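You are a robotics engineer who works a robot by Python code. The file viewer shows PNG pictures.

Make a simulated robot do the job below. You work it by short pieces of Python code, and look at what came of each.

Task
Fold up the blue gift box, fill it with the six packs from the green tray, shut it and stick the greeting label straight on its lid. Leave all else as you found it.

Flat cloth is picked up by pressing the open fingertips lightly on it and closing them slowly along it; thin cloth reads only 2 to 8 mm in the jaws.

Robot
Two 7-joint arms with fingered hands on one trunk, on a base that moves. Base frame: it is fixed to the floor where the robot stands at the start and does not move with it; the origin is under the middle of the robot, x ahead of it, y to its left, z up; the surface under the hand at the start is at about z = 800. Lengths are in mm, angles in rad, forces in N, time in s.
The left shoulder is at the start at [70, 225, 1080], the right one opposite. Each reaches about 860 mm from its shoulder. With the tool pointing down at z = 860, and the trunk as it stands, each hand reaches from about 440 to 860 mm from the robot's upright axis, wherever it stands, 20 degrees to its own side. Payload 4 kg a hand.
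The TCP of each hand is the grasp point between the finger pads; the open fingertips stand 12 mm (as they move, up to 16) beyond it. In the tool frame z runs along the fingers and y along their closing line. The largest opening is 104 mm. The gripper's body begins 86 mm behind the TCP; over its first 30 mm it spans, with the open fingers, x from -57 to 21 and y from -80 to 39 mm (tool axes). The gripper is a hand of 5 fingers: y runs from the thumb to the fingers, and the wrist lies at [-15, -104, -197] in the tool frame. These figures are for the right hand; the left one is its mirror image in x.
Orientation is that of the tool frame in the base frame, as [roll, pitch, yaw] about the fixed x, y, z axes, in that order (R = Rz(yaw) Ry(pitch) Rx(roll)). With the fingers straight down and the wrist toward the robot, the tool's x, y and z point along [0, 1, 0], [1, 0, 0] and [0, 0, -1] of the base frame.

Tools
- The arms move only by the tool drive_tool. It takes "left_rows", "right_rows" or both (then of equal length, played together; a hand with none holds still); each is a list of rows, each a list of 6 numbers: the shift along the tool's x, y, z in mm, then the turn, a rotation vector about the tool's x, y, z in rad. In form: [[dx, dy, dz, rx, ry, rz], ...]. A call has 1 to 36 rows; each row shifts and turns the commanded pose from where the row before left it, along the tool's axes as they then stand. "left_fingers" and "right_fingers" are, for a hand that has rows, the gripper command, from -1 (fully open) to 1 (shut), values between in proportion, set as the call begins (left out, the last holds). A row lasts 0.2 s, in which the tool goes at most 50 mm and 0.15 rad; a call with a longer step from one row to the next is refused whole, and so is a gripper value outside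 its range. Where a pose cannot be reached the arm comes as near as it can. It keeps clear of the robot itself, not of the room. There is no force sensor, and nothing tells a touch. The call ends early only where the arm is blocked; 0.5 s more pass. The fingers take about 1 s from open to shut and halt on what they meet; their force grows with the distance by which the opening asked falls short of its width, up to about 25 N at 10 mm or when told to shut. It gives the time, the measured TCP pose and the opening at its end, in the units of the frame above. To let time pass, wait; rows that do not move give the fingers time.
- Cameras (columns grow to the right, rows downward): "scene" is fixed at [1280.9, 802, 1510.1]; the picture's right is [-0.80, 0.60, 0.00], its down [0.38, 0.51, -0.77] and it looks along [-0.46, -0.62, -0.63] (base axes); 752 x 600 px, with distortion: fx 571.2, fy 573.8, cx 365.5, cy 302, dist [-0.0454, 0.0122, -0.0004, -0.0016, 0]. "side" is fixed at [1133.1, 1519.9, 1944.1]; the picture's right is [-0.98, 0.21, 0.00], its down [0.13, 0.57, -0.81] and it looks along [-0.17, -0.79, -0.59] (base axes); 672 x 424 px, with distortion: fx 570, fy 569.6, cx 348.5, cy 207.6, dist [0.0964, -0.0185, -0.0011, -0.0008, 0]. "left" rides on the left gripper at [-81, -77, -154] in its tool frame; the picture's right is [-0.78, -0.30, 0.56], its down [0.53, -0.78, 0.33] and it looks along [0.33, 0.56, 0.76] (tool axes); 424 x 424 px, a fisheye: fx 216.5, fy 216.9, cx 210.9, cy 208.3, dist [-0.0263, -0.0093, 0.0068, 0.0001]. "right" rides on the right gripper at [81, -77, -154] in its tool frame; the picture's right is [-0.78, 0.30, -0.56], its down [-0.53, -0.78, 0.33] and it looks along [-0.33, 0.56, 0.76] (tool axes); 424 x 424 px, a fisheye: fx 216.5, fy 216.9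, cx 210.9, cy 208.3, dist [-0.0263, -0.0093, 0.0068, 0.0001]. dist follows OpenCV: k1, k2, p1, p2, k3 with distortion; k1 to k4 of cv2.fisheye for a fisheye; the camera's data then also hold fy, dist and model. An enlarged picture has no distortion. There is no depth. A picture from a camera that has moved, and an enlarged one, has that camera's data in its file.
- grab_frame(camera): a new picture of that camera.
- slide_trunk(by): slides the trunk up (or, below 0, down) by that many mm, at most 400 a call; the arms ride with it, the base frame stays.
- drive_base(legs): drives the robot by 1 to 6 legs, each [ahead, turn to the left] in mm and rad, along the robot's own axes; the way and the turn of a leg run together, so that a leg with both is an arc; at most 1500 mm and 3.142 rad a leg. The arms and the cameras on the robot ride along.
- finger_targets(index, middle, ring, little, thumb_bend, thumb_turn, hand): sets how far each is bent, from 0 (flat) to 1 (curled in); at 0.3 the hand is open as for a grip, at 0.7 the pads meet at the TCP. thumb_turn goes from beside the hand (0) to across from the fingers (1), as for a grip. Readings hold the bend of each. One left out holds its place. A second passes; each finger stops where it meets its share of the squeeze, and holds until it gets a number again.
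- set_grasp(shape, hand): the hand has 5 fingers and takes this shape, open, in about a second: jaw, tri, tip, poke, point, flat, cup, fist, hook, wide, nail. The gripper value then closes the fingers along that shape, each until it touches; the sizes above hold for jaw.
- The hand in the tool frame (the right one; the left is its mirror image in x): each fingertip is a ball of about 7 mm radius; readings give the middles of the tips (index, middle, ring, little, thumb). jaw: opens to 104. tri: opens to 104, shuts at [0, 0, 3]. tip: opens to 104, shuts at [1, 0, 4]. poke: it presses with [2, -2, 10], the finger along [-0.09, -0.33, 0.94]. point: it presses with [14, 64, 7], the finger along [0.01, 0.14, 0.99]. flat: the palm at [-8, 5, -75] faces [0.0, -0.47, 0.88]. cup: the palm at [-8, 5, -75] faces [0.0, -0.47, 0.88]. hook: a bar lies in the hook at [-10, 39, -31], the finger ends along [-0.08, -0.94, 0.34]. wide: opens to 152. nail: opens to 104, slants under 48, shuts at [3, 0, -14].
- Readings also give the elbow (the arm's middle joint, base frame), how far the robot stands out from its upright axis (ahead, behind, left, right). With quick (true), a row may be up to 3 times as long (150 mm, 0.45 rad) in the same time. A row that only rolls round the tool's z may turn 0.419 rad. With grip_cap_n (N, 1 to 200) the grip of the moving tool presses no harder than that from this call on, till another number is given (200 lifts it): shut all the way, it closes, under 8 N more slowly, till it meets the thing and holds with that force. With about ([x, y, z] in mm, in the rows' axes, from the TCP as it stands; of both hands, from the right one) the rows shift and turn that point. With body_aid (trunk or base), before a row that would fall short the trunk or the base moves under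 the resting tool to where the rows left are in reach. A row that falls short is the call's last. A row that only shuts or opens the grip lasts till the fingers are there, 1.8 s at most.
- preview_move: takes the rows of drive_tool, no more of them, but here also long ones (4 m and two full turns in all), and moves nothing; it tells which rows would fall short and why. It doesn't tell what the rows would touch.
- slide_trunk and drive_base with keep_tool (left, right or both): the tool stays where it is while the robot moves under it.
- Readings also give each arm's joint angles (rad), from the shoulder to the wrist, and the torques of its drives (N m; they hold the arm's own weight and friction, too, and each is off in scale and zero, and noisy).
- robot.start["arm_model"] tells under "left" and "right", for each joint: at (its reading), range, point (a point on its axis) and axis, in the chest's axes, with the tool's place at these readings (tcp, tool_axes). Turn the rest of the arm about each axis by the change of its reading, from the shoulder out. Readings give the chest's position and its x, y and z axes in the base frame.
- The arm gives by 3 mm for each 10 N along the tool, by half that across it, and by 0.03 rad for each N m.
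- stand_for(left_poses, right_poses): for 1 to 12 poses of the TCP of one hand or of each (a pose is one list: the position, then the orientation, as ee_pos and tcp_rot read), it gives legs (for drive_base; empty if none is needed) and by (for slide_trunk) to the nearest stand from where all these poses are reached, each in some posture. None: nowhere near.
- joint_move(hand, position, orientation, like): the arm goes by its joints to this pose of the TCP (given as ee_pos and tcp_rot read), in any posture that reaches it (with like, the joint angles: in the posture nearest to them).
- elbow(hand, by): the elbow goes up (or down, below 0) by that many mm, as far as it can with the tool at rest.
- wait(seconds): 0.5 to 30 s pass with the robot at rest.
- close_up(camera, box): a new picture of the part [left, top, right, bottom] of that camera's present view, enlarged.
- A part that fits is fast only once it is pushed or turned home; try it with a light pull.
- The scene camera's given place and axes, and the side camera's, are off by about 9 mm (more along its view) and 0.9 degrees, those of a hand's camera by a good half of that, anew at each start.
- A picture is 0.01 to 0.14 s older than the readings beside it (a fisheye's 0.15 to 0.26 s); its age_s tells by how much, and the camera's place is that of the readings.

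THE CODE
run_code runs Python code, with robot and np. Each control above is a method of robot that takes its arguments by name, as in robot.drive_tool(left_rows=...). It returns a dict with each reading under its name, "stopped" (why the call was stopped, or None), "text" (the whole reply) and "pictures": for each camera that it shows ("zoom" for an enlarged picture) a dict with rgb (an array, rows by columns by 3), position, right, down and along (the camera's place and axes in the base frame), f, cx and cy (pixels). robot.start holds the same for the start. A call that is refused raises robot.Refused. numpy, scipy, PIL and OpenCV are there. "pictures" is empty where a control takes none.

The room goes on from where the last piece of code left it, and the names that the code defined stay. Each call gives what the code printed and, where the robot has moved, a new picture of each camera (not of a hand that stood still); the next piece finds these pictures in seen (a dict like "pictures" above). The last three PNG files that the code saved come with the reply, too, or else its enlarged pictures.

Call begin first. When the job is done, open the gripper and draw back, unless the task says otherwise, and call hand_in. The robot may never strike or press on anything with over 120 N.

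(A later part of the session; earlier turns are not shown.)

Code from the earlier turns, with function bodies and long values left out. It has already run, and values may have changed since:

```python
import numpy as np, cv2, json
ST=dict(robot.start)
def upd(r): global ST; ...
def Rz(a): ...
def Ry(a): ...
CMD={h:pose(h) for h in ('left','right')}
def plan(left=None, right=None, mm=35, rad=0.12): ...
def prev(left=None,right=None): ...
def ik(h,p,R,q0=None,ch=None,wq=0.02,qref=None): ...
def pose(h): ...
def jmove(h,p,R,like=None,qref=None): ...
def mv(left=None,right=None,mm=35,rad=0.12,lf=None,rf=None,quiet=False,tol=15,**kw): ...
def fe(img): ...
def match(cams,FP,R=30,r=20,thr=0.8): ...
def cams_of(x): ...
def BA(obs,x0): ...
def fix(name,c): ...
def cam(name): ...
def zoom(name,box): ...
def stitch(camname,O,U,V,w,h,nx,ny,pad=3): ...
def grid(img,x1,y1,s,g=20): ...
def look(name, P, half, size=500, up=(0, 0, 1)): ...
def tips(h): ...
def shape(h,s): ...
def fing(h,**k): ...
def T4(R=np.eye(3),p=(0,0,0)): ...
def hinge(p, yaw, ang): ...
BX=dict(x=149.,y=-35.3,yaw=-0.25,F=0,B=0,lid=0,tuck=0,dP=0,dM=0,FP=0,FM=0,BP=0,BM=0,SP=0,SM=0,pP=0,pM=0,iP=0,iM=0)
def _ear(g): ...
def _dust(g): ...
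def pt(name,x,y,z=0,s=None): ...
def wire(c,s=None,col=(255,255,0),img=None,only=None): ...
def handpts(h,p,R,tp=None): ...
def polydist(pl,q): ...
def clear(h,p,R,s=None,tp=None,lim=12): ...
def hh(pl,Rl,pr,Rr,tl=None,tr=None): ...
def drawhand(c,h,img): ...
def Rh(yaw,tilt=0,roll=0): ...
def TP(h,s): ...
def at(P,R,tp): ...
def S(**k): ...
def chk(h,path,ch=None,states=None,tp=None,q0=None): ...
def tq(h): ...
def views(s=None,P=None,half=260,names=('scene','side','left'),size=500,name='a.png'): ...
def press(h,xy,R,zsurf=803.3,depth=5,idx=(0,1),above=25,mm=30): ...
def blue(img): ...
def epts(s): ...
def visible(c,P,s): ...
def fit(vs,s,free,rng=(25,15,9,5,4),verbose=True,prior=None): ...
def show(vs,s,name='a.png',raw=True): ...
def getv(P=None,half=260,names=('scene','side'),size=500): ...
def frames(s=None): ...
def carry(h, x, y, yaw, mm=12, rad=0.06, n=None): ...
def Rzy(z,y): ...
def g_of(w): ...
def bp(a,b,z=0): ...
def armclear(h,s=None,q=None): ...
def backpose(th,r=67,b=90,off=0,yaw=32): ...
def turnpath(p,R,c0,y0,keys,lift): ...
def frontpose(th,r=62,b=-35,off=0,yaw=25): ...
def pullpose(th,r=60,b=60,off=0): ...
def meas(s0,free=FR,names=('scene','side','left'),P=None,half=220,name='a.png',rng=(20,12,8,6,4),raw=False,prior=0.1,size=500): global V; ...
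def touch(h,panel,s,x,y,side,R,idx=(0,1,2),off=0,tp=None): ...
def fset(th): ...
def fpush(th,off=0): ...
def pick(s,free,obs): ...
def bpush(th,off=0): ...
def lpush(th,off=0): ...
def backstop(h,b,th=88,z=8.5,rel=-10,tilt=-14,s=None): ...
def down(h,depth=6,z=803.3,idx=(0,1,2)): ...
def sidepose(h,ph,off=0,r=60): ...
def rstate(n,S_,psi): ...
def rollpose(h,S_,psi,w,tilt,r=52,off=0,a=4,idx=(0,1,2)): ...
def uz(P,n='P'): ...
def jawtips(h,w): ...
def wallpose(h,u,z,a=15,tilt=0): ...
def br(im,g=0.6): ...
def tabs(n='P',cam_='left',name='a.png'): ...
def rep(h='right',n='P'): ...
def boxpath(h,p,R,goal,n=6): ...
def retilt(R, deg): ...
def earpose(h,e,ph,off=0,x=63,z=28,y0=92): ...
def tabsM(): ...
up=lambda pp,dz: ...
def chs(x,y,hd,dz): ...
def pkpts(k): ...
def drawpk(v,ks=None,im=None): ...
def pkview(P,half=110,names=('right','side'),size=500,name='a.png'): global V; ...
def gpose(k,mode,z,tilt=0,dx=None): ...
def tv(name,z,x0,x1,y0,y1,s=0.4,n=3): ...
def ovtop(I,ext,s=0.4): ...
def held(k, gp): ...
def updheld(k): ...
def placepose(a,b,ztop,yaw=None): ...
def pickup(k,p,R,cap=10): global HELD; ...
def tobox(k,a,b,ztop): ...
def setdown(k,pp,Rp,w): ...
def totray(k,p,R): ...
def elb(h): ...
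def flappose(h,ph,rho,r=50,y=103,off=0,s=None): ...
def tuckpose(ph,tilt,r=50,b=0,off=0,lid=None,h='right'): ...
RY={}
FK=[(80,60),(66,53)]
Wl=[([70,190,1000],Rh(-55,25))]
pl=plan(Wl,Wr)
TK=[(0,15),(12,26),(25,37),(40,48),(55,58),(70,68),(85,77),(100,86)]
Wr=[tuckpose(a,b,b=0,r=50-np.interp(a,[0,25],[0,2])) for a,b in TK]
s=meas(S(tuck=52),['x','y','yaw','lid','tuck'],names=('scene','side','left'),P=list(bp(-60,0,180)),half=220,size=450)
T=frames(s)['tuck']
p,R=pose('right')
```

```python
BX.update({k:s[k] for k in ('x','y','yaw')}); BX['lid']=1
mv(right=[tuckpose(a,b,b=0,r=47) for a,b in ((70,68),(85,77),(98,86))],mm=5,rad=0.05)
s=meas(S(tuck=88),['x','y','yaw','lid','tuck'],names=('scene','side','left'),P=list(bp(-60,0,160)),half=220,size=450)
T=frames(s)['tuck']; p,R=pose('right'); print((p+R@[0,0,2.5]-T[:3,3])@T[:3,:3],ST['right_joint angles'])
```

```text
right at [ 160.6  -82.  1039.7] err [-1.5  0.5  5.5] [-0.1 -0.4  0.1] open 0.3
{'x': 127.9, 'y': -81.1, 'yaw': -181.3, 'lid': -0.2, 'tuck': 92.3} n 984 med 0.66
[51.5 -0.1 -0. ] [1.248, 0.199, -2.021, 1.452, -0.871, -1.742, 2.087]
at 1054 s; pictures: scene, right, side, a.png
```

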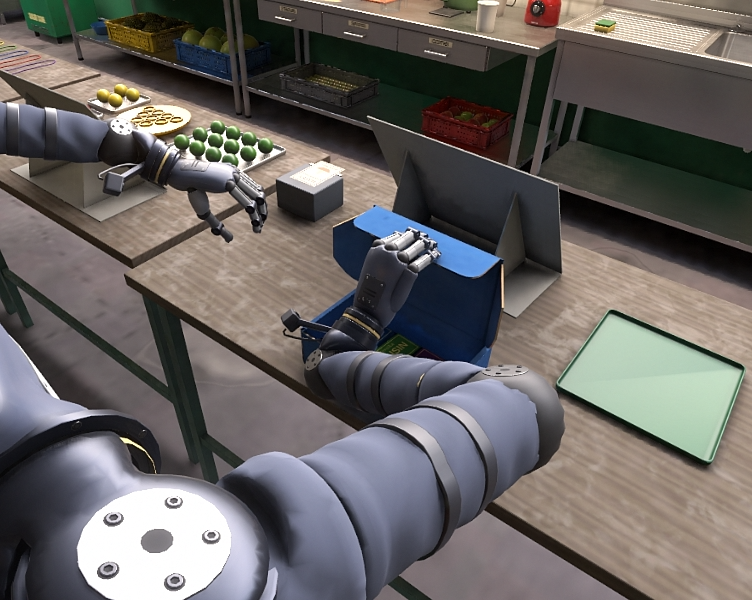

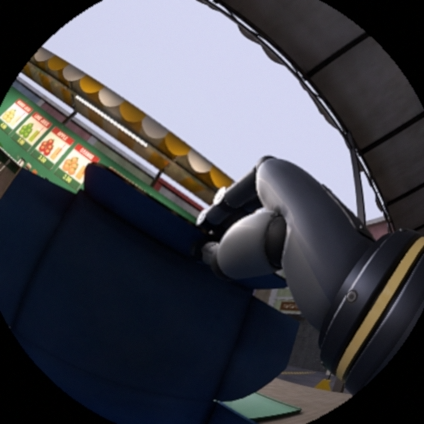

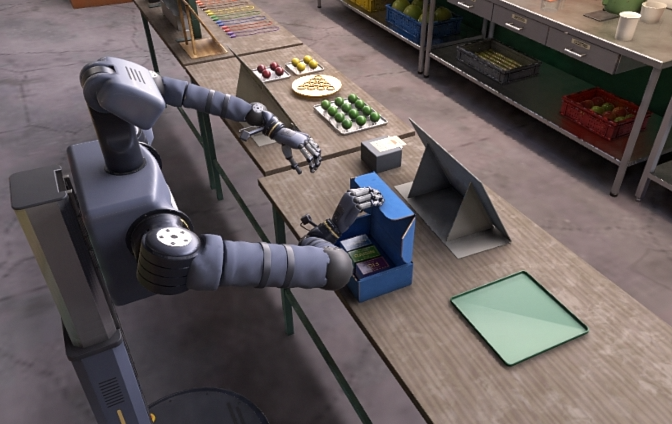

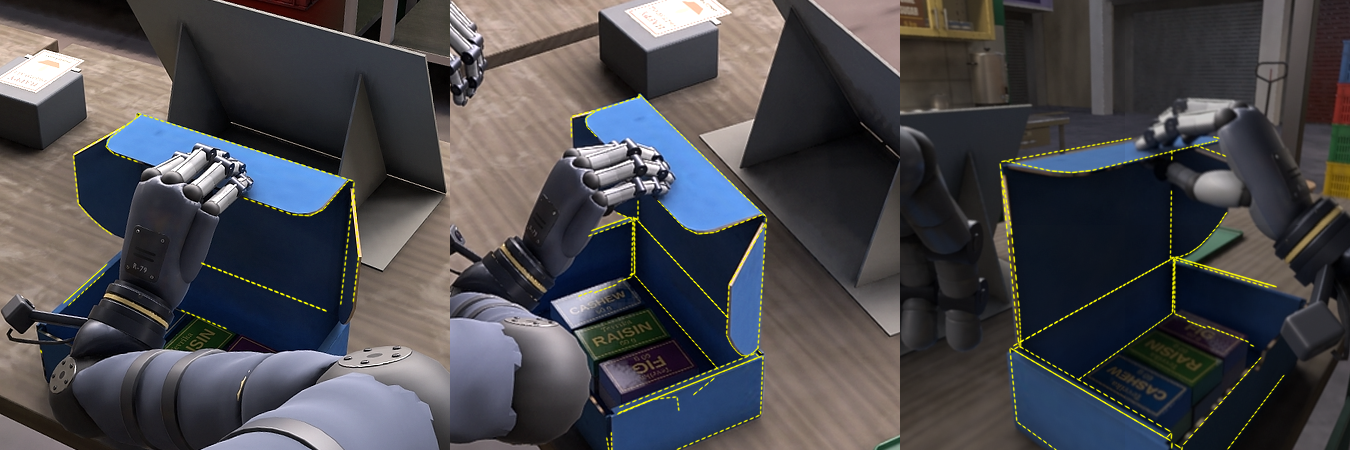

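```python
p,R=CMD['right']
mv(right=[(p+[1,0,-9],Rh(BX['yaw']+180,88))],mm=4)
s=meas(S(tuck=102,lid=0),['x','y','yaw','lid','tuck'],names=('scene','side','left'),P=list(bp(-60,0,160)),half=220,size=450,name='b.png')
BX.update({k:s[k] for k in ('x','y','yaw')}); BX['lid']=0
mv(right=[tuckpose(a,b,b=0,r=50) for a,b in ((88,78),(72,68))],mm=6,rad=0.06,quiet=True)
mv(right=[(None,None)]*3,rf=g_of(40),quiet=True)
mv(right=[tuckpose(66,62,b=0,off=60)],mm=15,quiet=True)
s=meas(S(tuck=64),['x','y','yaw','lid','tuck','dP','dM'],names=('scene','side','left'),P=list(bp(-60,0,160)),half=220,size=450)
```

```text
right at [ 160.9  -82.4 1030.7] err [-2.2  0.1  5.5] [-0.1 -0.5  0.3] open 0.3
{'x': 128.0, 'y': -81.4, 'yaw': -181.4, 'lid': -0.1, 'tuck': 101.3} n 1028 med 0.29
{'x': 128.4, 'y': -82.0, 'yaw': -181.2, 'lid': 0.0, 'tuck': 66.3, 'dP': 61.3, 'dM': 55.1} n 1003 med 0.35
at 1061 s; pictures: scene, right, side, b.png, a.png
```

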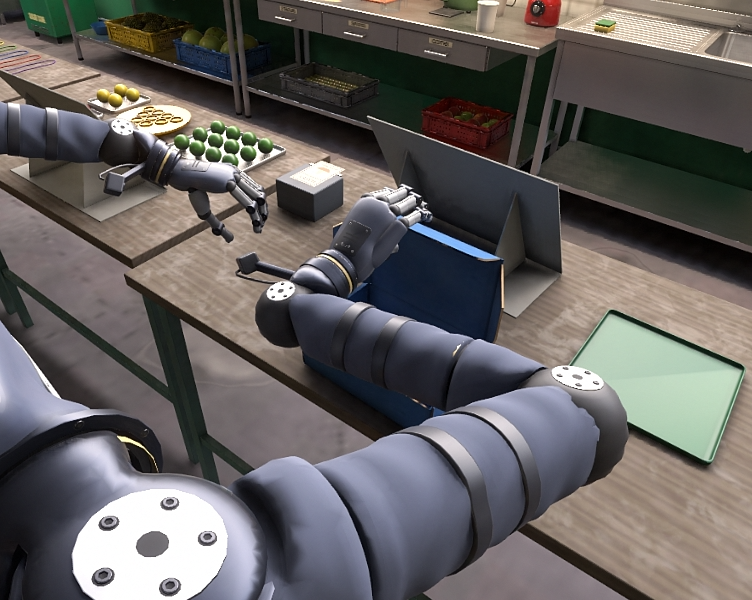

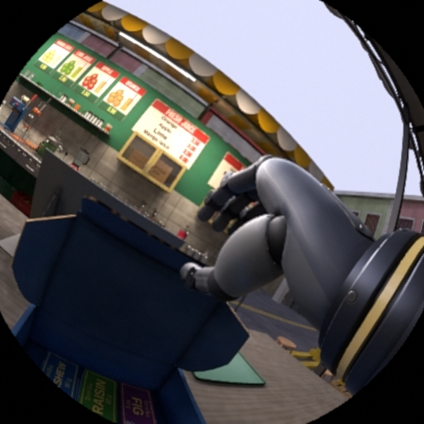

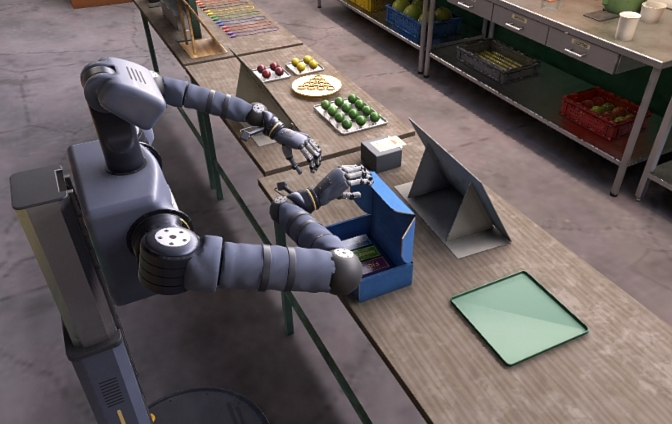

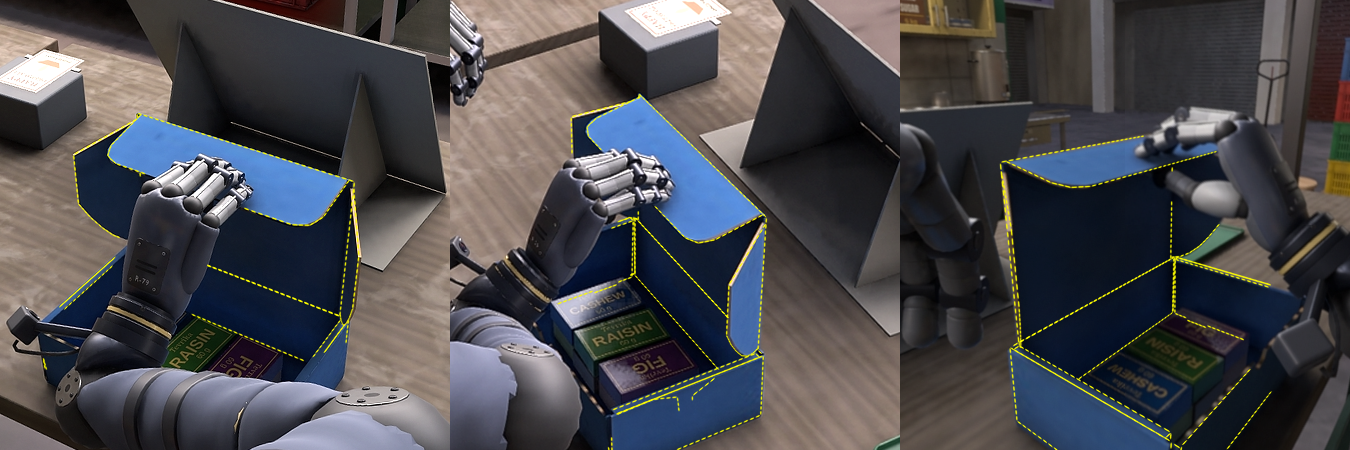

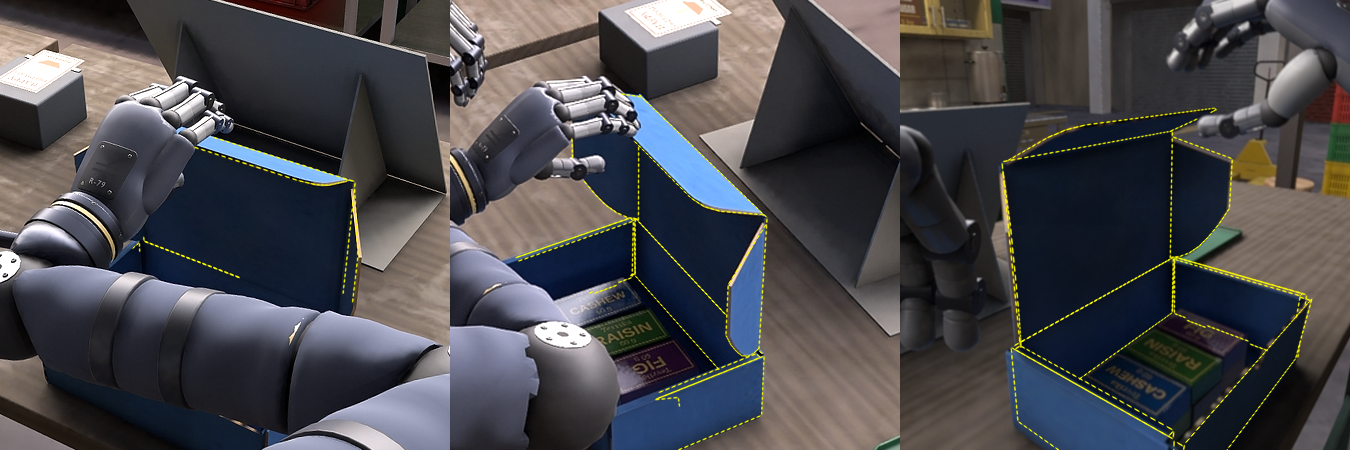

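```python
BX.update({k:s[k] for k in ('x','y','yaw','lid','tuck','dP','dM')})
p,R=CMD['right']
mv(left=[([70,170,1000],Rh(-62,55))],right=[(p+[-30,-110,-5],Rh(30,60)),([70,-335,1000],Rh(62,55))],mm=30)
shape('left','poke'); shape('right','poke')
tpL=np.array(ST['left_fingertips']); tpR=np.array(ST['right_fingertips']); print(tpL,tpR)
def dustpose(h,ph,lid,off=0,r=42,y=118,yaw=68,tilt=58):
    n='dP' if h=='right' else 'dM'; g=1 if h=='right' else -1
    return touch(h,n,S(**{n:ph,'lid':lid}),r,y*g,-1,Rh(BX['yaw']+180+g*yaw,tilt),idx=(0,),off=off,tp=tpR if h=='right' else tpL)
DK=[(58,0,15),(58,0,0),(75,0,0),(97,0,0),(97,20,0),(97,40,0),(97,56,0)]
for h in ('left','right'):
    chk(h,[dustpose(h,a,b,c_) for a,b,c_ in DK],states=[S(dP=a,dM=a,lid=b) for a,b,c_ in DK],tp=tpR if h=='right' else tpL,q0=np.array(ST[h+'_joint angles']))
```

```text
left at [  69.1  170.1 1000.7] err [-0.9  0.1  0.7] [ 0.2 -0.  -0. ] open 37.9
right at [  69.8 -335.9  999.8] err [-0.2 -0.9 -0.2] [0.1 0.2 0.1] open 39.8
[[ -1.7   0.2   3. ]
 [  8.8  -4.9 -47.6]
 [ 24.6  -6.8 -56. ]
 [ 36.8  -9.3 -61.1]
 [ -5.8  -3.  -40.2]] [[  1.3  11.6   6.1]
 [ -9.2  -3.4 -44.9]
 [-25.2  -7.4 -53. ]
 [-38.4  -7.4 -55.9]
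 [ 35.8  39.4 -30.4]]
0 p [ 195.   81. 1001.] q [1.12, 0.68, -1.36, 0.89, 0.05, 1.05, 1.2] e 0 0 elb [-165.  337. 1106.] {}
1 p [ 186.   68. 1001.] q [1.11, 0.7, -1.36, 0.97, 0.06, 0.99, 1.18] e 0 0 elb [-170.  343. 1105.] {'dM': 'f0:0'}
2 p [ 179.   58. 1002.] q [1.1, 0.72, -1.36, 1.04, 0.06, 0.95, 1.17] e 0 0 elb [-174.  348. 1104.] {'dM': 'f0:0'}
3 p [ 174.   42. 1002.] q [1.1, 0.72, -1.37, 1.09, 0.08, 0.89, 1.15] e 0 0 elb [-175.  348. 1104.] {'dM': 'f0:0'}
4 p [136.  43. 981.] q [1.0, 0.8, -1.34, 1.26, 0.09, 0.83, 1.08] e 0 0 elb [-202.  370. 1092.] {'dM': 'f0:-0'}
5 p [107.  44. 948.] q [0.9, 0.83, -1.3, 1.31, 0.1, 0.83, 1.0] e 0 0 elb [-222.  377. 1075.] {'dM': 'f0:0'}
6 p [ 94.  44. 916.] q [0.83, 0.82, -1.29, 1.29, 0.1, 0.86, 0.93] e 0 0 elb [-229.  373. 1060.] {'dM': 'f0:-0'}
0 p [ 184. -255.  993.] q [1.08, 0.74, -1.33, 0.97, 0.06, 1.01, 1.17] e 0 0 elb [-183. -512. 1101.] {}
1 p [ 176. -243.  993.] q [1.07, 0.76, -1.33, 1.05, 0.07, 0.95, 1.15] e 0 0 elb [-188. -517. 1100.] {'dP': 'f0:0'}
2 p [ 169. -232.  994.] q [1.06, 0.77, -1.33, 1.11, 0.07, 0.9, 1.14] e 0 0 elb [-192. -520. 1100.] {'dP': 'f0:0'}
3 p [ 165. -216.  994.] q [1.05, 0.77, -1.34, 1.16, 0.09, 0.86, 1.12] e 0 0 elb [-191. -520. 1099.] {'dP': 'f0:0'}
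4 p [ 127. -215.  973.] q [0.95, 0.85, -1.3, 1.31, 0.1, 0.8, 1.05] e 0 0 elb [-219. -539. 1087.] {'tuck': 'th:12', 'dP': 'f0:-0'}
5 p [  98. -215.  940.] q [0.84, 0.87, -1.27, 1.36, 0.11, 0.8, 0.96] e 0 0 elb [-238. -544. 1071.] {'tuck': 'th:2', 'dP': 'f0:0'}
6 p [  85. -214.  908.] q [0.77, 0.85, -1.26, 1.33, 0.12, 0.83, 0.89] e 0 0 elb [-246. -540. 1056.] {'tuck': 'th:2', 'dP': 'f0:-0'}
at 1068 s; pictures: scene, right, left, side
```

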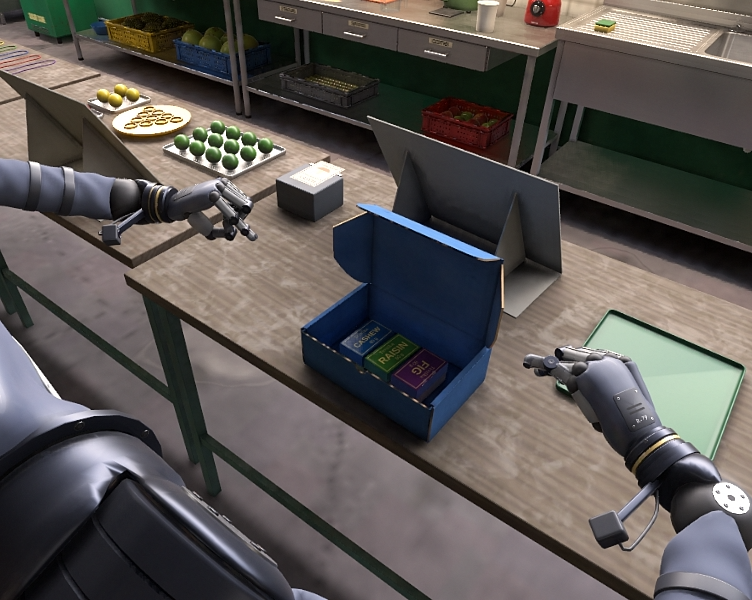

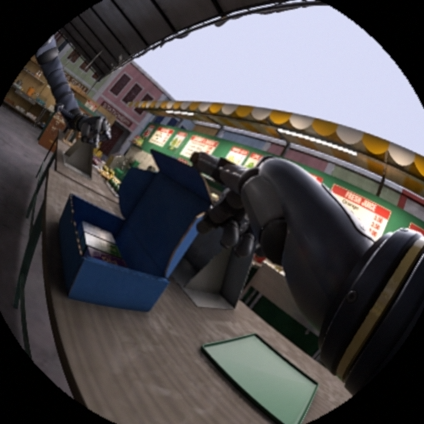

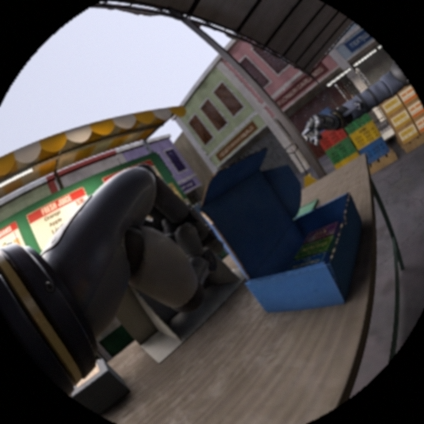

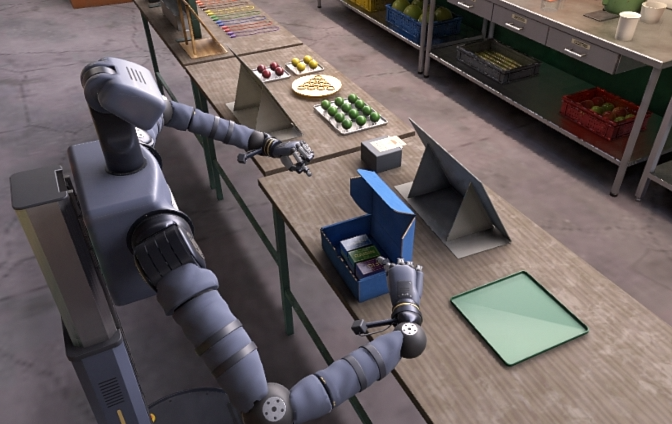

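```python
upd(robot.wait(seconds=1)); print(np.array(ST['right_fingertips']),np.array(ST['left_fingertips']))
if np.array(ST['right_fingertips'])[4,0]>20:
    shape('right','jaw'); upd(robot.wait(seconds=0.7)); shape('right','poke'); upd(robot.wait(seconds=1)); print(np.array(ST['right_fingertips']))
tpL=np.array(ST['left_fingertips']); tpR=np.array(ST['right_fingertips'])
```

```text
[[  3.1  -0.6   1.7]
 [ -8.8  -2.8 -47.1]
 [-25.6  -7.5 -55.7]
 [-37.7  -7.2 -61.8]
 [  6.2  -3.4 -40.8]] [[ -1.7   0.2   3. ]
 [  8.8  -4.9 -47.6]
 [ 24.6  -6.8 -56. ]
 [ 36.8  -9.3 -61.1]
 [ -5.8  -3.  -40.2]]
at 1069 s; pictures: scene, side
```

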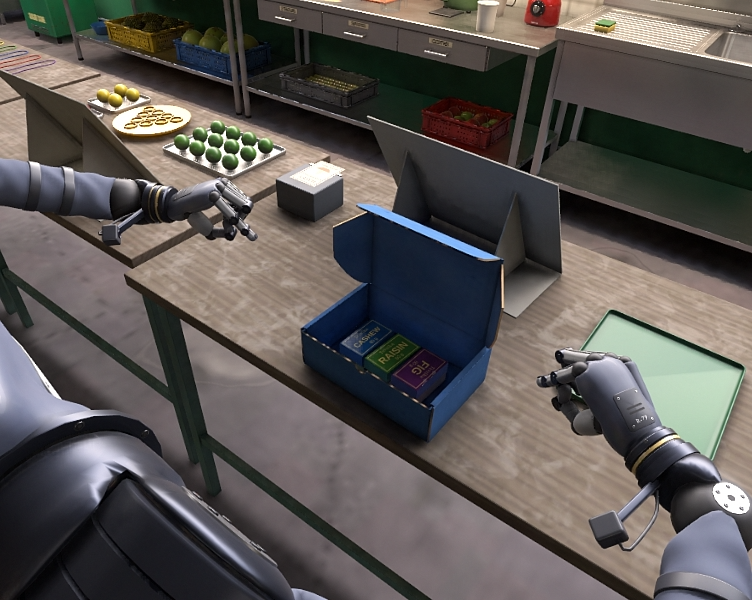

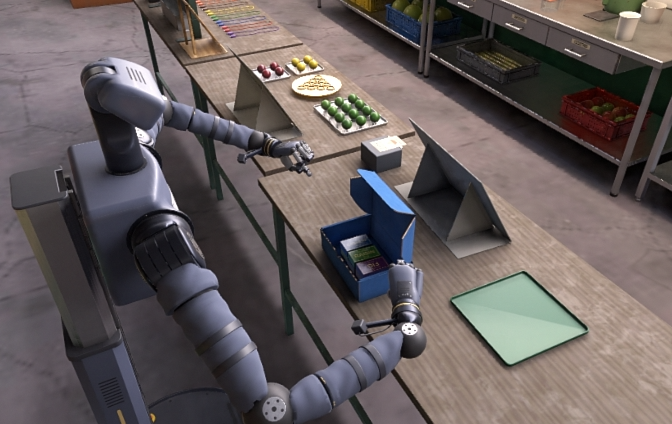

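```python
def dust2(ph,lid,off=0,dl=0,dr=0,dx=0,**k):
    k.setdefault('tilt',62); a=dustpose('left',ph+dl,lid,off,**k); b=dustpose('right',ph+dr,lid,off,**k)
    return (a[0]+[dx,0,0],a[1]),(b[0]+[dx,0,0],b[1])
def mv2(L,**k): return mv([x[0] for x in L],[x[1] for x in L],**k)
mv2([dust2(58,0,30)],mm=25,quiet=True)
mv2([dust2(58,0,3),dust2(70,0),dust2(84,0),dust2(98,0)],mm=5)
print(tips('left')[0],tips('right')[0])
s=meas(S(dP=93,dM=93),['x','y','yaw','lid','tuck','dP','dM'],names=('scene','side','left','right'),P=list(bp(-50,0,150)),half=200,size=450)
```

```text
left at [ 175.6   43.8 1001.3] err [ 1.4  2.  -0.2] [0.4 0.1 0.3] open 0.0
right at [ 171.6 -209.7 1001.3] err [ 0.8 -2.9 -0.3] [-0.1  0.2  0.3] open 0.0
[ 174.    40.4 1000.9] [ 169. -208.  999.]
{'x': 129.0, 'y': -81.8, 'yaw': -181.6, 'lid': 2.2, 'tuck': 64.1, 'dP': 99.1, 'dM': 103.2} n 1947 med 0.65
at 1076 s; pictures: scene, right, left, side, a.png
```

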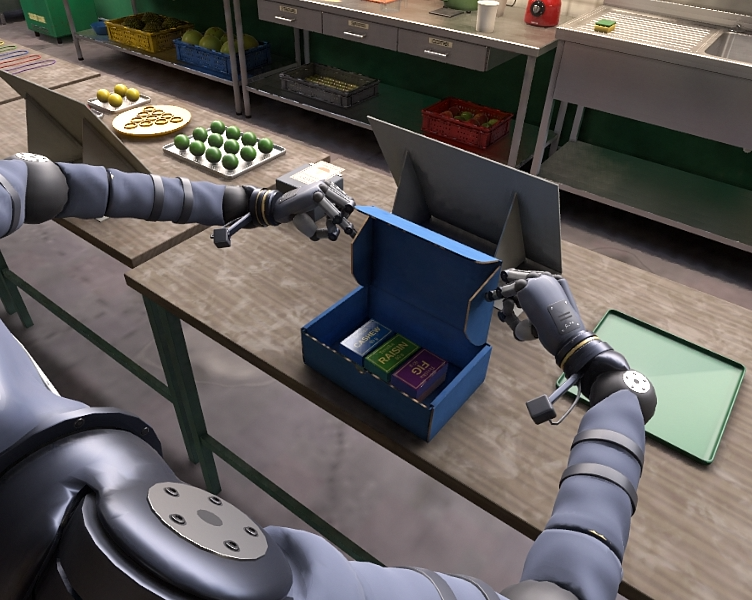

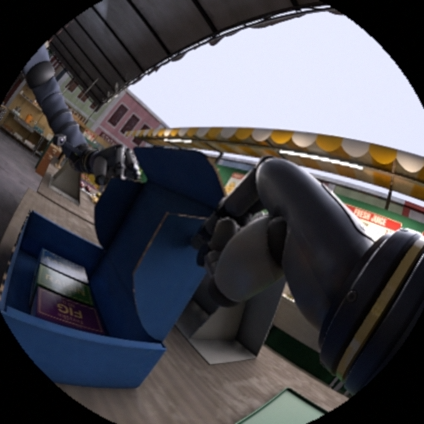

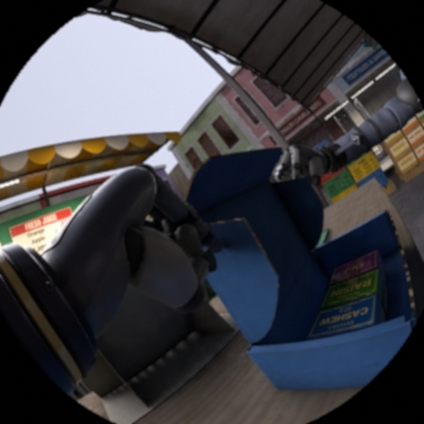

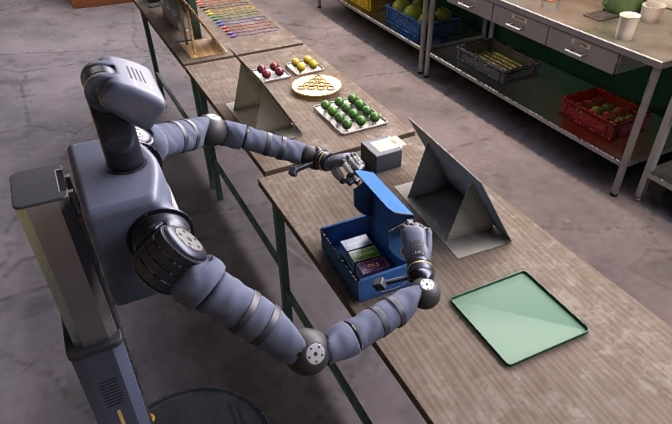

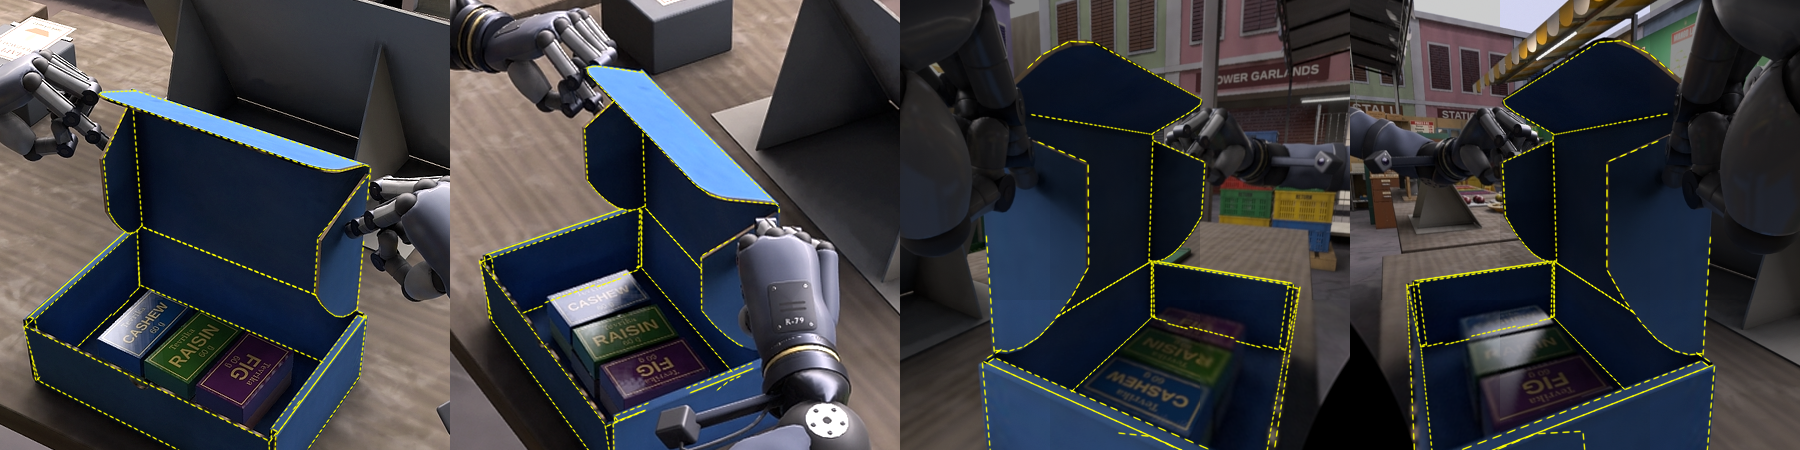

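```python
mv2([dust2(95,5,dl=-2),dust2(95,15,dl=-2,dx=1),dust2(95,30,dl=-2,dx=2)],mm=5)
s=meas(S(dP=96,dM=97,lid=28),['x','y','yaw','lid','tuck','dP','dM','B'],names=('scene','side','left','right'),P=list(bp(-20,0,130)),half=190,size=450,raw=True)
```

```text
left at [122.8  47.7 964.9] err [ 0.2  1.  -0.7] [0.3 0.  0.4] open 0.0
right at [ 118.1 -209.5  964.2] err [-0.9 -1.6 -1.4] [0.  0.1 0.1] open 0.0
{'x': 128.5, 'y': -81.1, 'yaw': -181.6, 'lid': 45.2, 'tuck': 45.9, 'dP': 85.3, 'dM': 84.7, 'B': 80.3} n 1169 med 0.5
at 1080 s; pictures: scene, right, left, side, a.png
```

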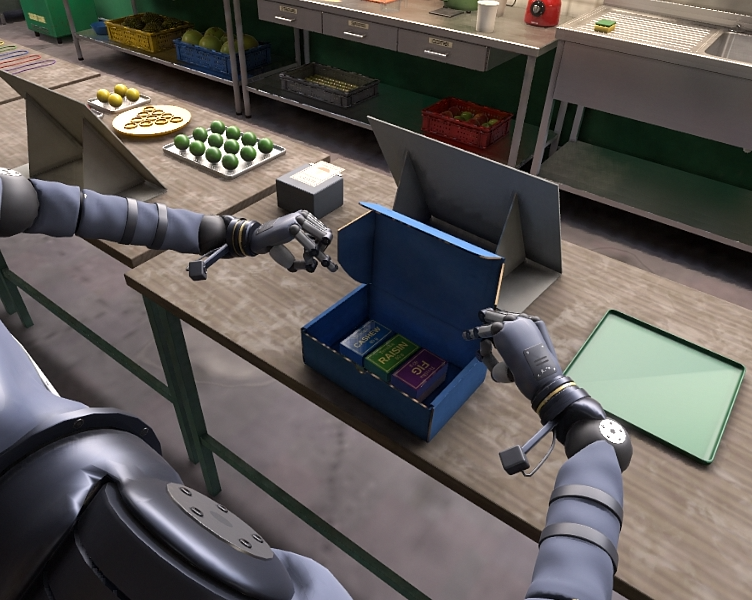

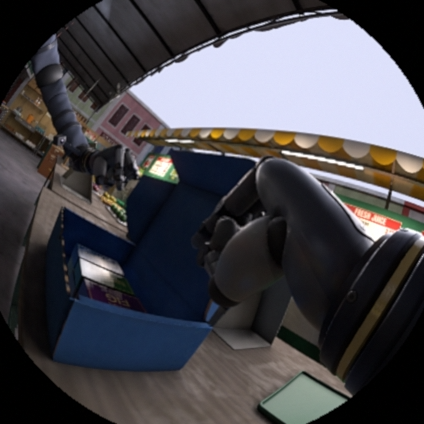

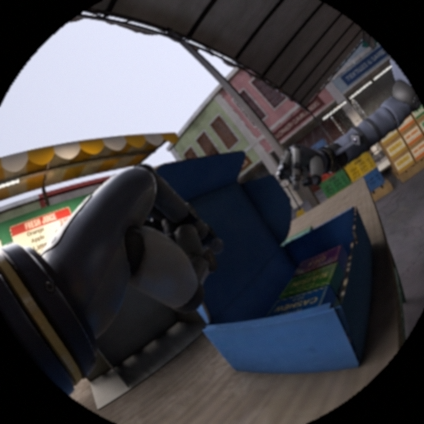

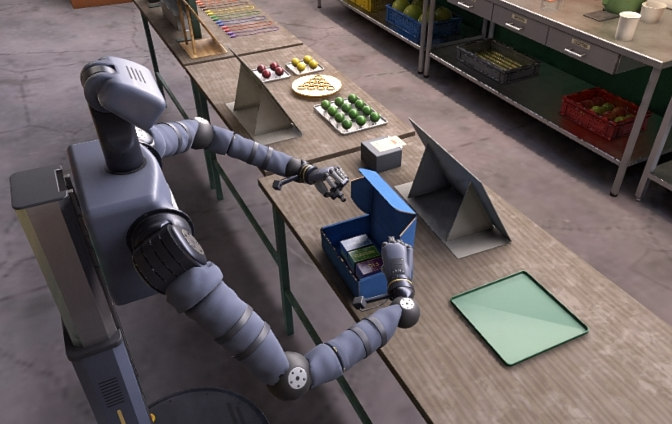

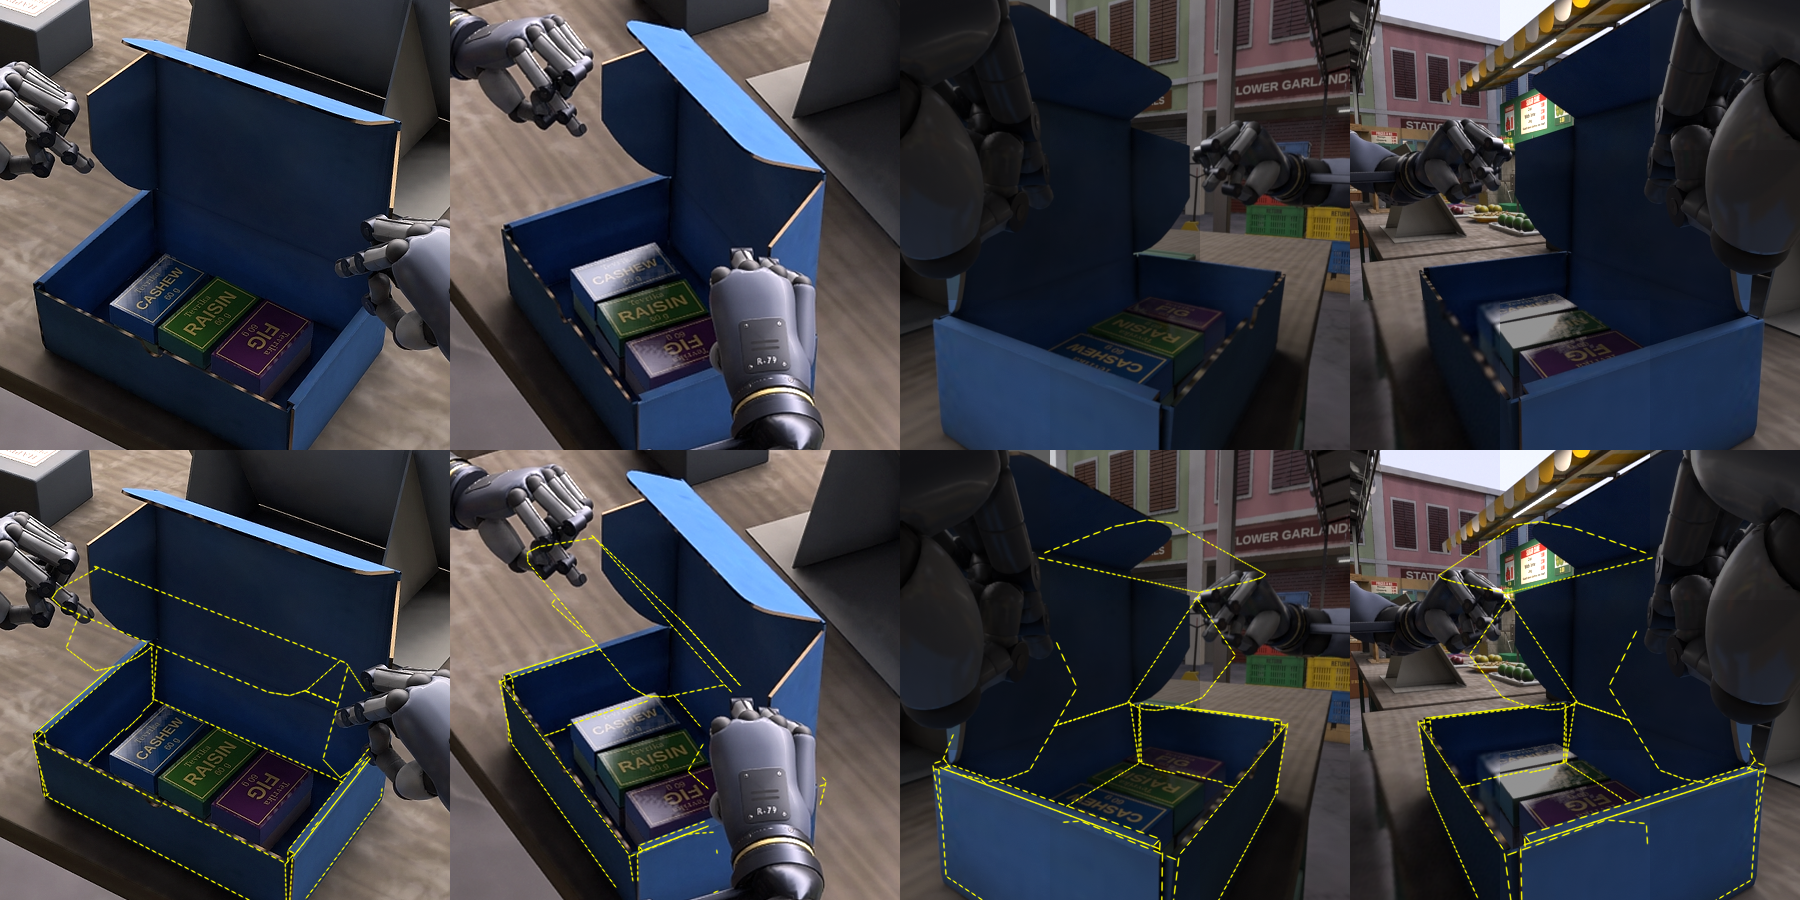

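```python
pl_,Rl_=CMD['left']; pr_,Rr_=CMD['right']
mv([(pl_+[-40,70,30],Rl_)],[(pr_+[-40,-70,30],Rr_)],mm=25,quiet=True)
shape('left','jaw'); shape('right','jaw')
s=meas(S(dP=66,dM=66,lid=2),['x','y','yaw','lid','tuck','dP','dM'],names=('scene','side','left','right'),P=list(bp(-40,0,150)),half=200,size=450)
BX.update({k:s[k] for k in ('x','y','yaw','lid','tuck','dP','dM')})
def flap2(h,ph,rho,lid,pitch,r=44,y=120,off=0):
    n='dP' if h=='right' else 'dM'; g=1 if h=='right' else -1; s=S(**{n:ph,'lid':lid})
    R=Rz(BX['yaw']+180)@Ry(-pitch)@Rz(-g*rho)@np.array([[0,1,0],[0,0,g],[g,0,0.]])
    return (pt(n,r,y*g,0,s)-R@[0,0,2.5+off],R)
l0=BX['lid']
GK=[(66,58,l0,-30,55),(66,58,l0,-30,0),(95,70,l0,-30,0),(95,70,22,-10,0),(95,70,44,11,0),(90,70,44,11,50)]
for h in ('left','right'):
    q=None
    for a,b,c_,d,o in GK:
        p,R=flap2(h,a,b,c_,d,off=o); q,e1,e2,el=ik(h,p,R,q0=q); tp=jawtips(h,36 if o else 3)
        print(h,np.round(p),np.round(q,2).tolist(),round(e1),round(e2),np.round(el),clear(h,p,R,S(dP=a,dM=a,lid=c_),tp,lim=14),hh(*flap2('left',a,b,c_,d,off=o),*flap2('right',a,b,c_,d,off=o),jawtips('left',3),jawtips('right',3))[0])
```

```text
{'x': 129.5, 'y': -81.2, 'yaw': -181.6, 'lid': -1.3, 'tuck': 65.2, 'dP': 69.6, 'dM': 70.7} n 1828 med 0.42
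left [ 140.   86. 1027.] [0.33, 0.0, -0.13, 2.05, -0.15, -1.35, 1.69] 0 0 [-286.  145.  916.] {} 275
left [ 179.   56. 1004.] [0.38, -0.04, -0.18, 1.86, -0.22, -1.23, 1.75] 0 0 [-269.  129.  924.] {'dM': 'f2:-4'} 217
left [ 175.   34. 1004.] [0.44, -0.01, -0.42, 1.81, -0.51, -1.38, 2.05] 0 0 [-252.  134.  932.] {'dM': 'f0:-4'} 79
left [130.  35. 978.] [0.01, -0.35, -0.16, 1.88, -0.94, -0.6, 2.06] 0 0 [-388.   30.  913.] {'dM': 'f0:-4'} 79
left [100.  36. 939.] [-0.08, -0.12, -0.3, 1.78, -1.57, -0.53, 2.95] 20 7 [-417.  103.  894.] {'FM': 'f3:10', 'dM': 'f0:-4', 'SM': 'f3:6', 'pM': 'f3:6', 'iM': 'f3:9'} 79
left [ 54.  58. 930.] [-0.22, -0.09, -0.27, 1.91, -1.57, -0.48, 2.95] 23 7 [-464.  111.  898.] {} 121
right [ 130. -249. 1027.] [0.3, -0.02, -0.14, 2.09, -0.22, -1.37, 1.72] 0 0 [-294. -294.  913.] {} 275
right [ 172. -221. 1004.] [0.36, -0.05, -0.19, 1.89, -0.28, -1.25, 1.79] 0 0 [-276. -282.  921.] {'dP': 'f2:-4'} 217
right [ 168. -198. 1004.] [0.44, -0.0, -0.45, 1.82, -0.55, -1.43, 2.1] 0 0 [-253. -294.  932.] {'dP': 'f0:-4'} 79
right [ 123. -197.  978.] [0.13, 0.03, -0.49, 1.88, -0.97, -1.01, 2.47] 0 0 [-350. -305.  897.] {'dP': 'f0:-4'} 79
right [  93. -196.  939.] [-0.07, -0.09, -0.36, 1.79, -1.57, -0.64, 2.95] 21 7 [-417. -267.  893.] {'FP': 'f3:10', 'dP': 'f0:-4', 'SP': 'f3:6', 'pP': 'f3:6', 'iP': 'f3:9'} 79
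right [  46. -216.  930.] [-0.21, -0.04, -0.35, 1.92, -1.57, -0.63, 2.95] 24 8 [-463. -281.  896.] {} 121
at 1084 s; pictures: scene, right, left, side, a.png
```

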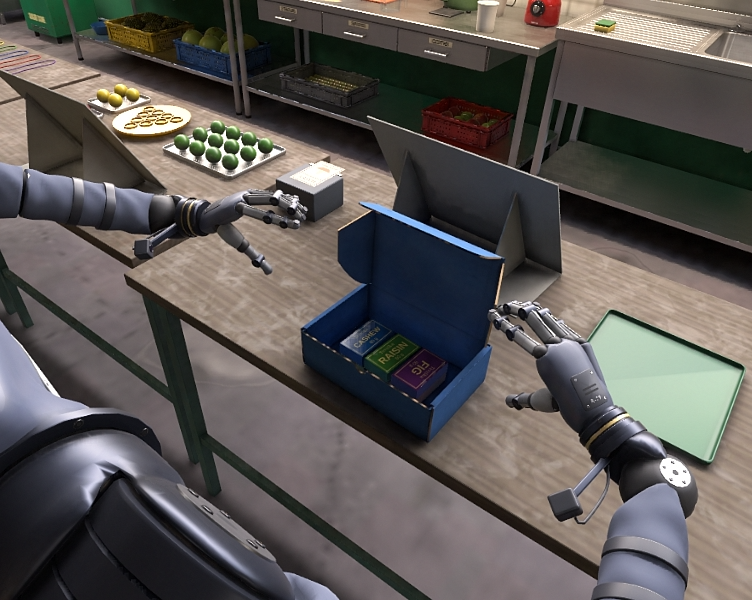

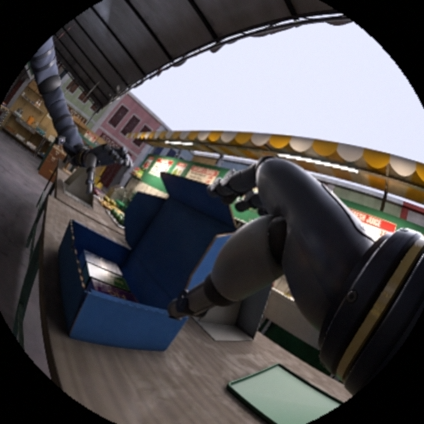

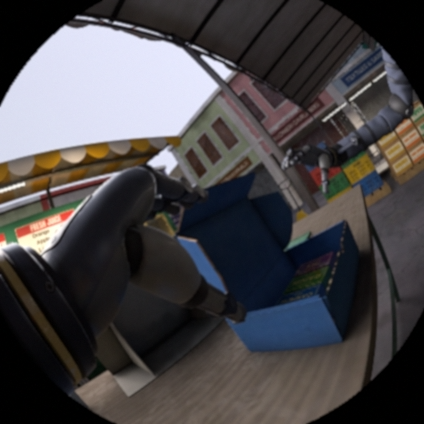

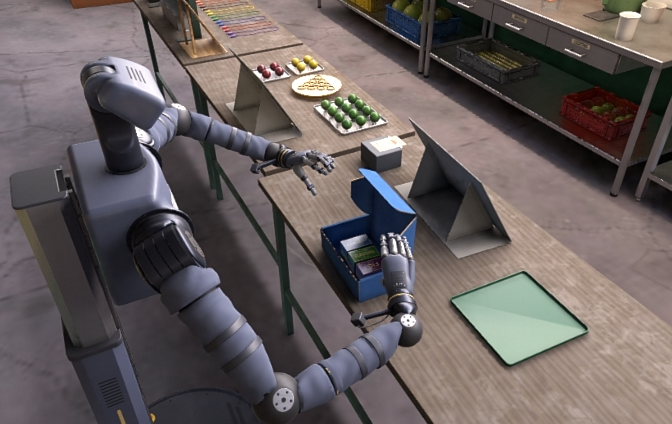

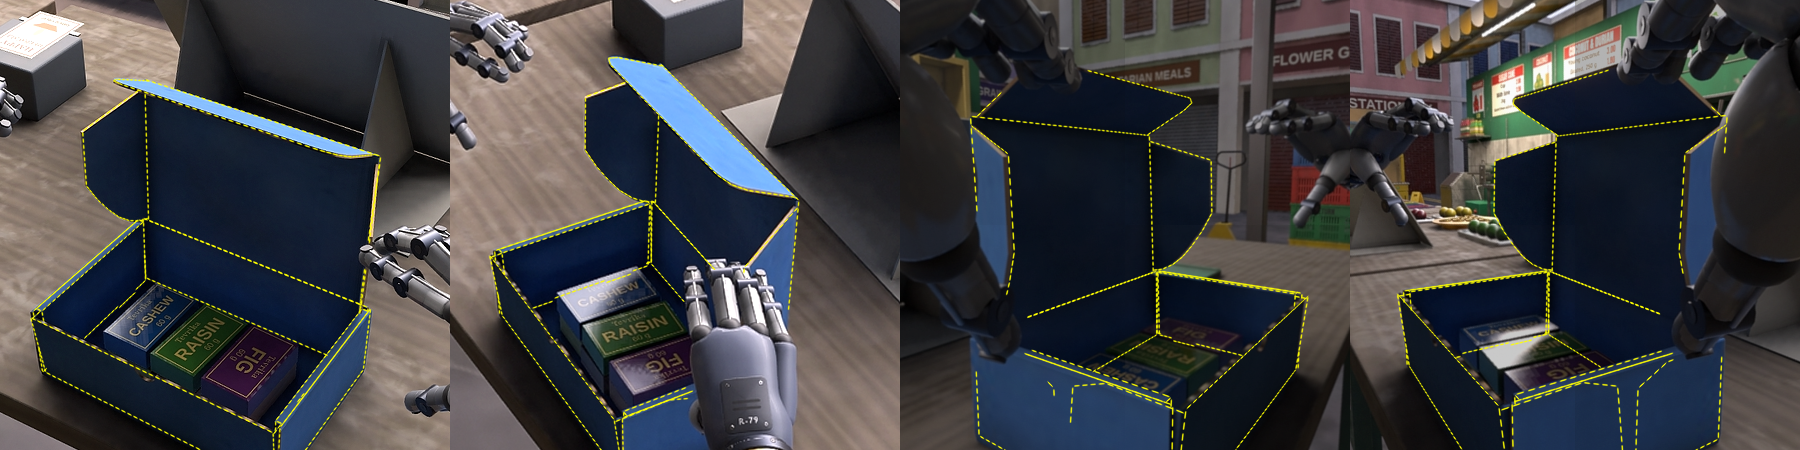

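```python
qref=[0.4,0.5,-0.8,1.8,2.3,1.1,-0.4]
for p0,p1 in ((-30,11),(-22,16)):
  GK=[(70,58,l0,p0,55),(70,58,l0,p0,0),(95,70,l0,p0,0),(95,70,22,(p0+p1)/2,0),(95,70,44,p1,0),(90,70,44,p1,50)]
  for h in ('right',):
    q=np.array(qref)
    for a,b,c_,d,o in GK:
        p,R=flap2(h,a,b,c_,d,off=o); q,e1,e2,el=ik(h,p,R,q0=q,qref=qref); tp=jawtips(h,36 if o else 3)
        print(h,np.round(p),np.round(q,2).tolist(),round(e1),round(e2),np.round(el),clear(h,p,R,S(dP=a,dM=a,lid=c_),tp,lim=12))
print(ST['left_joint angles'],ST['right_joint angles'])
```

```text
right [ 129. -246. 1028.] [0.29, -0.35, 0.06, 2.09, 2.81, 1.27, -1.76] 0 0 [-304. -191.  930.] {}
right [ 170. -218. 1004.] [0.34, -0.17, -0.11, 1.89, 2.81, 1.21, -1.47] 0 0 [-283. -246.  923.] {'dP': 'th:-3'}
right [ 168. -198. 1004.] [0.6, 0.23, -0.7, 1.82, 2.79, 1.56, -0.77] 0 0 [-217. -367.  963.] {'dP': 'f0:-4'}
right [ 123. -197.  978.] [0.35, 0.31, -0.81, 1.88, 2.31, 1.3, -0.41] 0 0 [-291. -391.  927.] {'dP': 'f0:-4'}
right [  93. -196.  939.] [0.3, 0.36, -1.0, 1.62, 1.8, 1.29, 0.19] 0 0 [-309. -403.  924.] {'FP': 'f3:10', 'dP': 'f0:-4', 'SP': 'f3:6', 'pP': 'f3:6', 'iP': 'f3:9'}
right [  46. -216.  930.] [0.19, 0.44, -1.02, 1.74, 1.75, 1.34, 0.21] 0 0 [-343. -430.  924.] {}
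right [ 126. -246. 1021.] [0.17, -0.22, -0.05, 2.1, 2.81, 1.07, -1.57] 3 1 [-337. -230.  908.] {}
right [ 170. -218. 1004.] [0.31, 0.07, -0.3, 1.9, 2.81, 1.09, -1.15] 0 0 [-292. -321.  914.] {'dP': 'th:-3'}
right [ 168. -198. 1004.] [0.54, 0.26, -0.74, 1.83, 2.65, 1.44, -0.66] 0 0 [-233. -375.  953.] {'dP': 'f0:-4'}
right [ 123. -197.  978.] [0.33, 0.32, -0.84, 1.82, 2.17, 1.24, -0.26] 0 0 [-297. -393.  925.] {'dP': 'f0:-4'}
right [  93. -196.  939.] [0.33, 0.35, -1.05, 1.54, 1.72, 1.34, 0.31] 0 0 [-300. -401.  927.] {'FP': 'f3:10', 'dP': 'f0:-4', 'SP': 'f3:6', 'pP': 'f3:6', 'iP': 'f3:9'}
right [  47. -216.  926.] [0.23, 0.44, -1.07, 1.64, 1.68, 1.39, 0.33] 0 0 [-332. -426.  926.] {}
[1.093, 1.044, -1.578, 1.403, 0.372, 0.983, 0.885] [0.384, 0.756, -0.363, 1.436, -0.593, 1.007, 1.511]
at 1084 s; pictures: none, as the robot has not moved
```

```python
mv([([40,200,1010],CMD['left'][1])],[([40,-360,1010],CMD['right'][1])],mm=30,lf=g_of(36),rf=g_of(36),quiet=True)
for h,g in (('left',-1),('right',1)):
    p,R=flap2(h,70,60,l0,-5,off=100); p=p+[-10,-g*25,0]
    q,e1,e2,el=ik(h,p,R,qref=[0.3,0.6,-0.8,1.9,2.3,1.0,-0.3]); print(h,p,q,e1,e2,el)
    jmove(h,p,R,like=q)
P0,P1=-14,22
GK=[(70,60,l0,P0,50),(70,60,l0,P0,0),(95,70,l0,P0,0),(95,70,22,4,0),(95,70,44,P1,0),(90,70,44,P1,50)]
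prev(left=[flap2('left',a,b,c_,d,off=o) for a,b,c_,d,o in GK],right=[flap2('right',a,b,c_,d,off=o) for a,b,c_,d,o in GK])
```

```text
left [  83.1  130.2 1010.9] [ 0.2  0.8 -0.7  2.2  2.5  1.  -0.2] 7.737596524895013e-05 1.3264626894169595e-05 [-347.2  374.8  990.3]
left at [  81.4  129.9 1011.5] err [-1.7 -0.3  0.6] [-0.1  0.1  0.3] q [0.201, 0.796, -0.682, 2.154, 2.508, 1.0, -0.23]
right [  72.5 -290.2 1010.9] [ 0.2  0.8 -0.7  2.2  2.5  1.1 -0.2] 7.830659616859243e-05 1.1633716893422933e-05 [-353.6 -525.   980.6]
right at [  71.8 -289.3 1010.4] err [-0.7  0.9 -0.5] [-0.1  0.1  0.2] q [0.171, 0.764, -0.679, 2.18, 2.471, 1.066, -0.253]
every row is in reach
left fingertips at the last pose, as now bent (base frame): [[923.0, 160.0, 931.0], [917.0, 159.0, 915.0], [914.0, 157.0, 899.0], [920.0, 151.0, 881.0], [926.0, 210.0, 919.0]]
right fingertips at the last pose, as now bent (base frame): [[851.0, 470.0, 931.0], [845.0, 468.0, 915.0], [842.0, 469.0, 899.0], [844.0, 477.0, 881.0], [876.0, 427.0, 919.0]]
at 1093 s; pictures: scene, right, left, side
```

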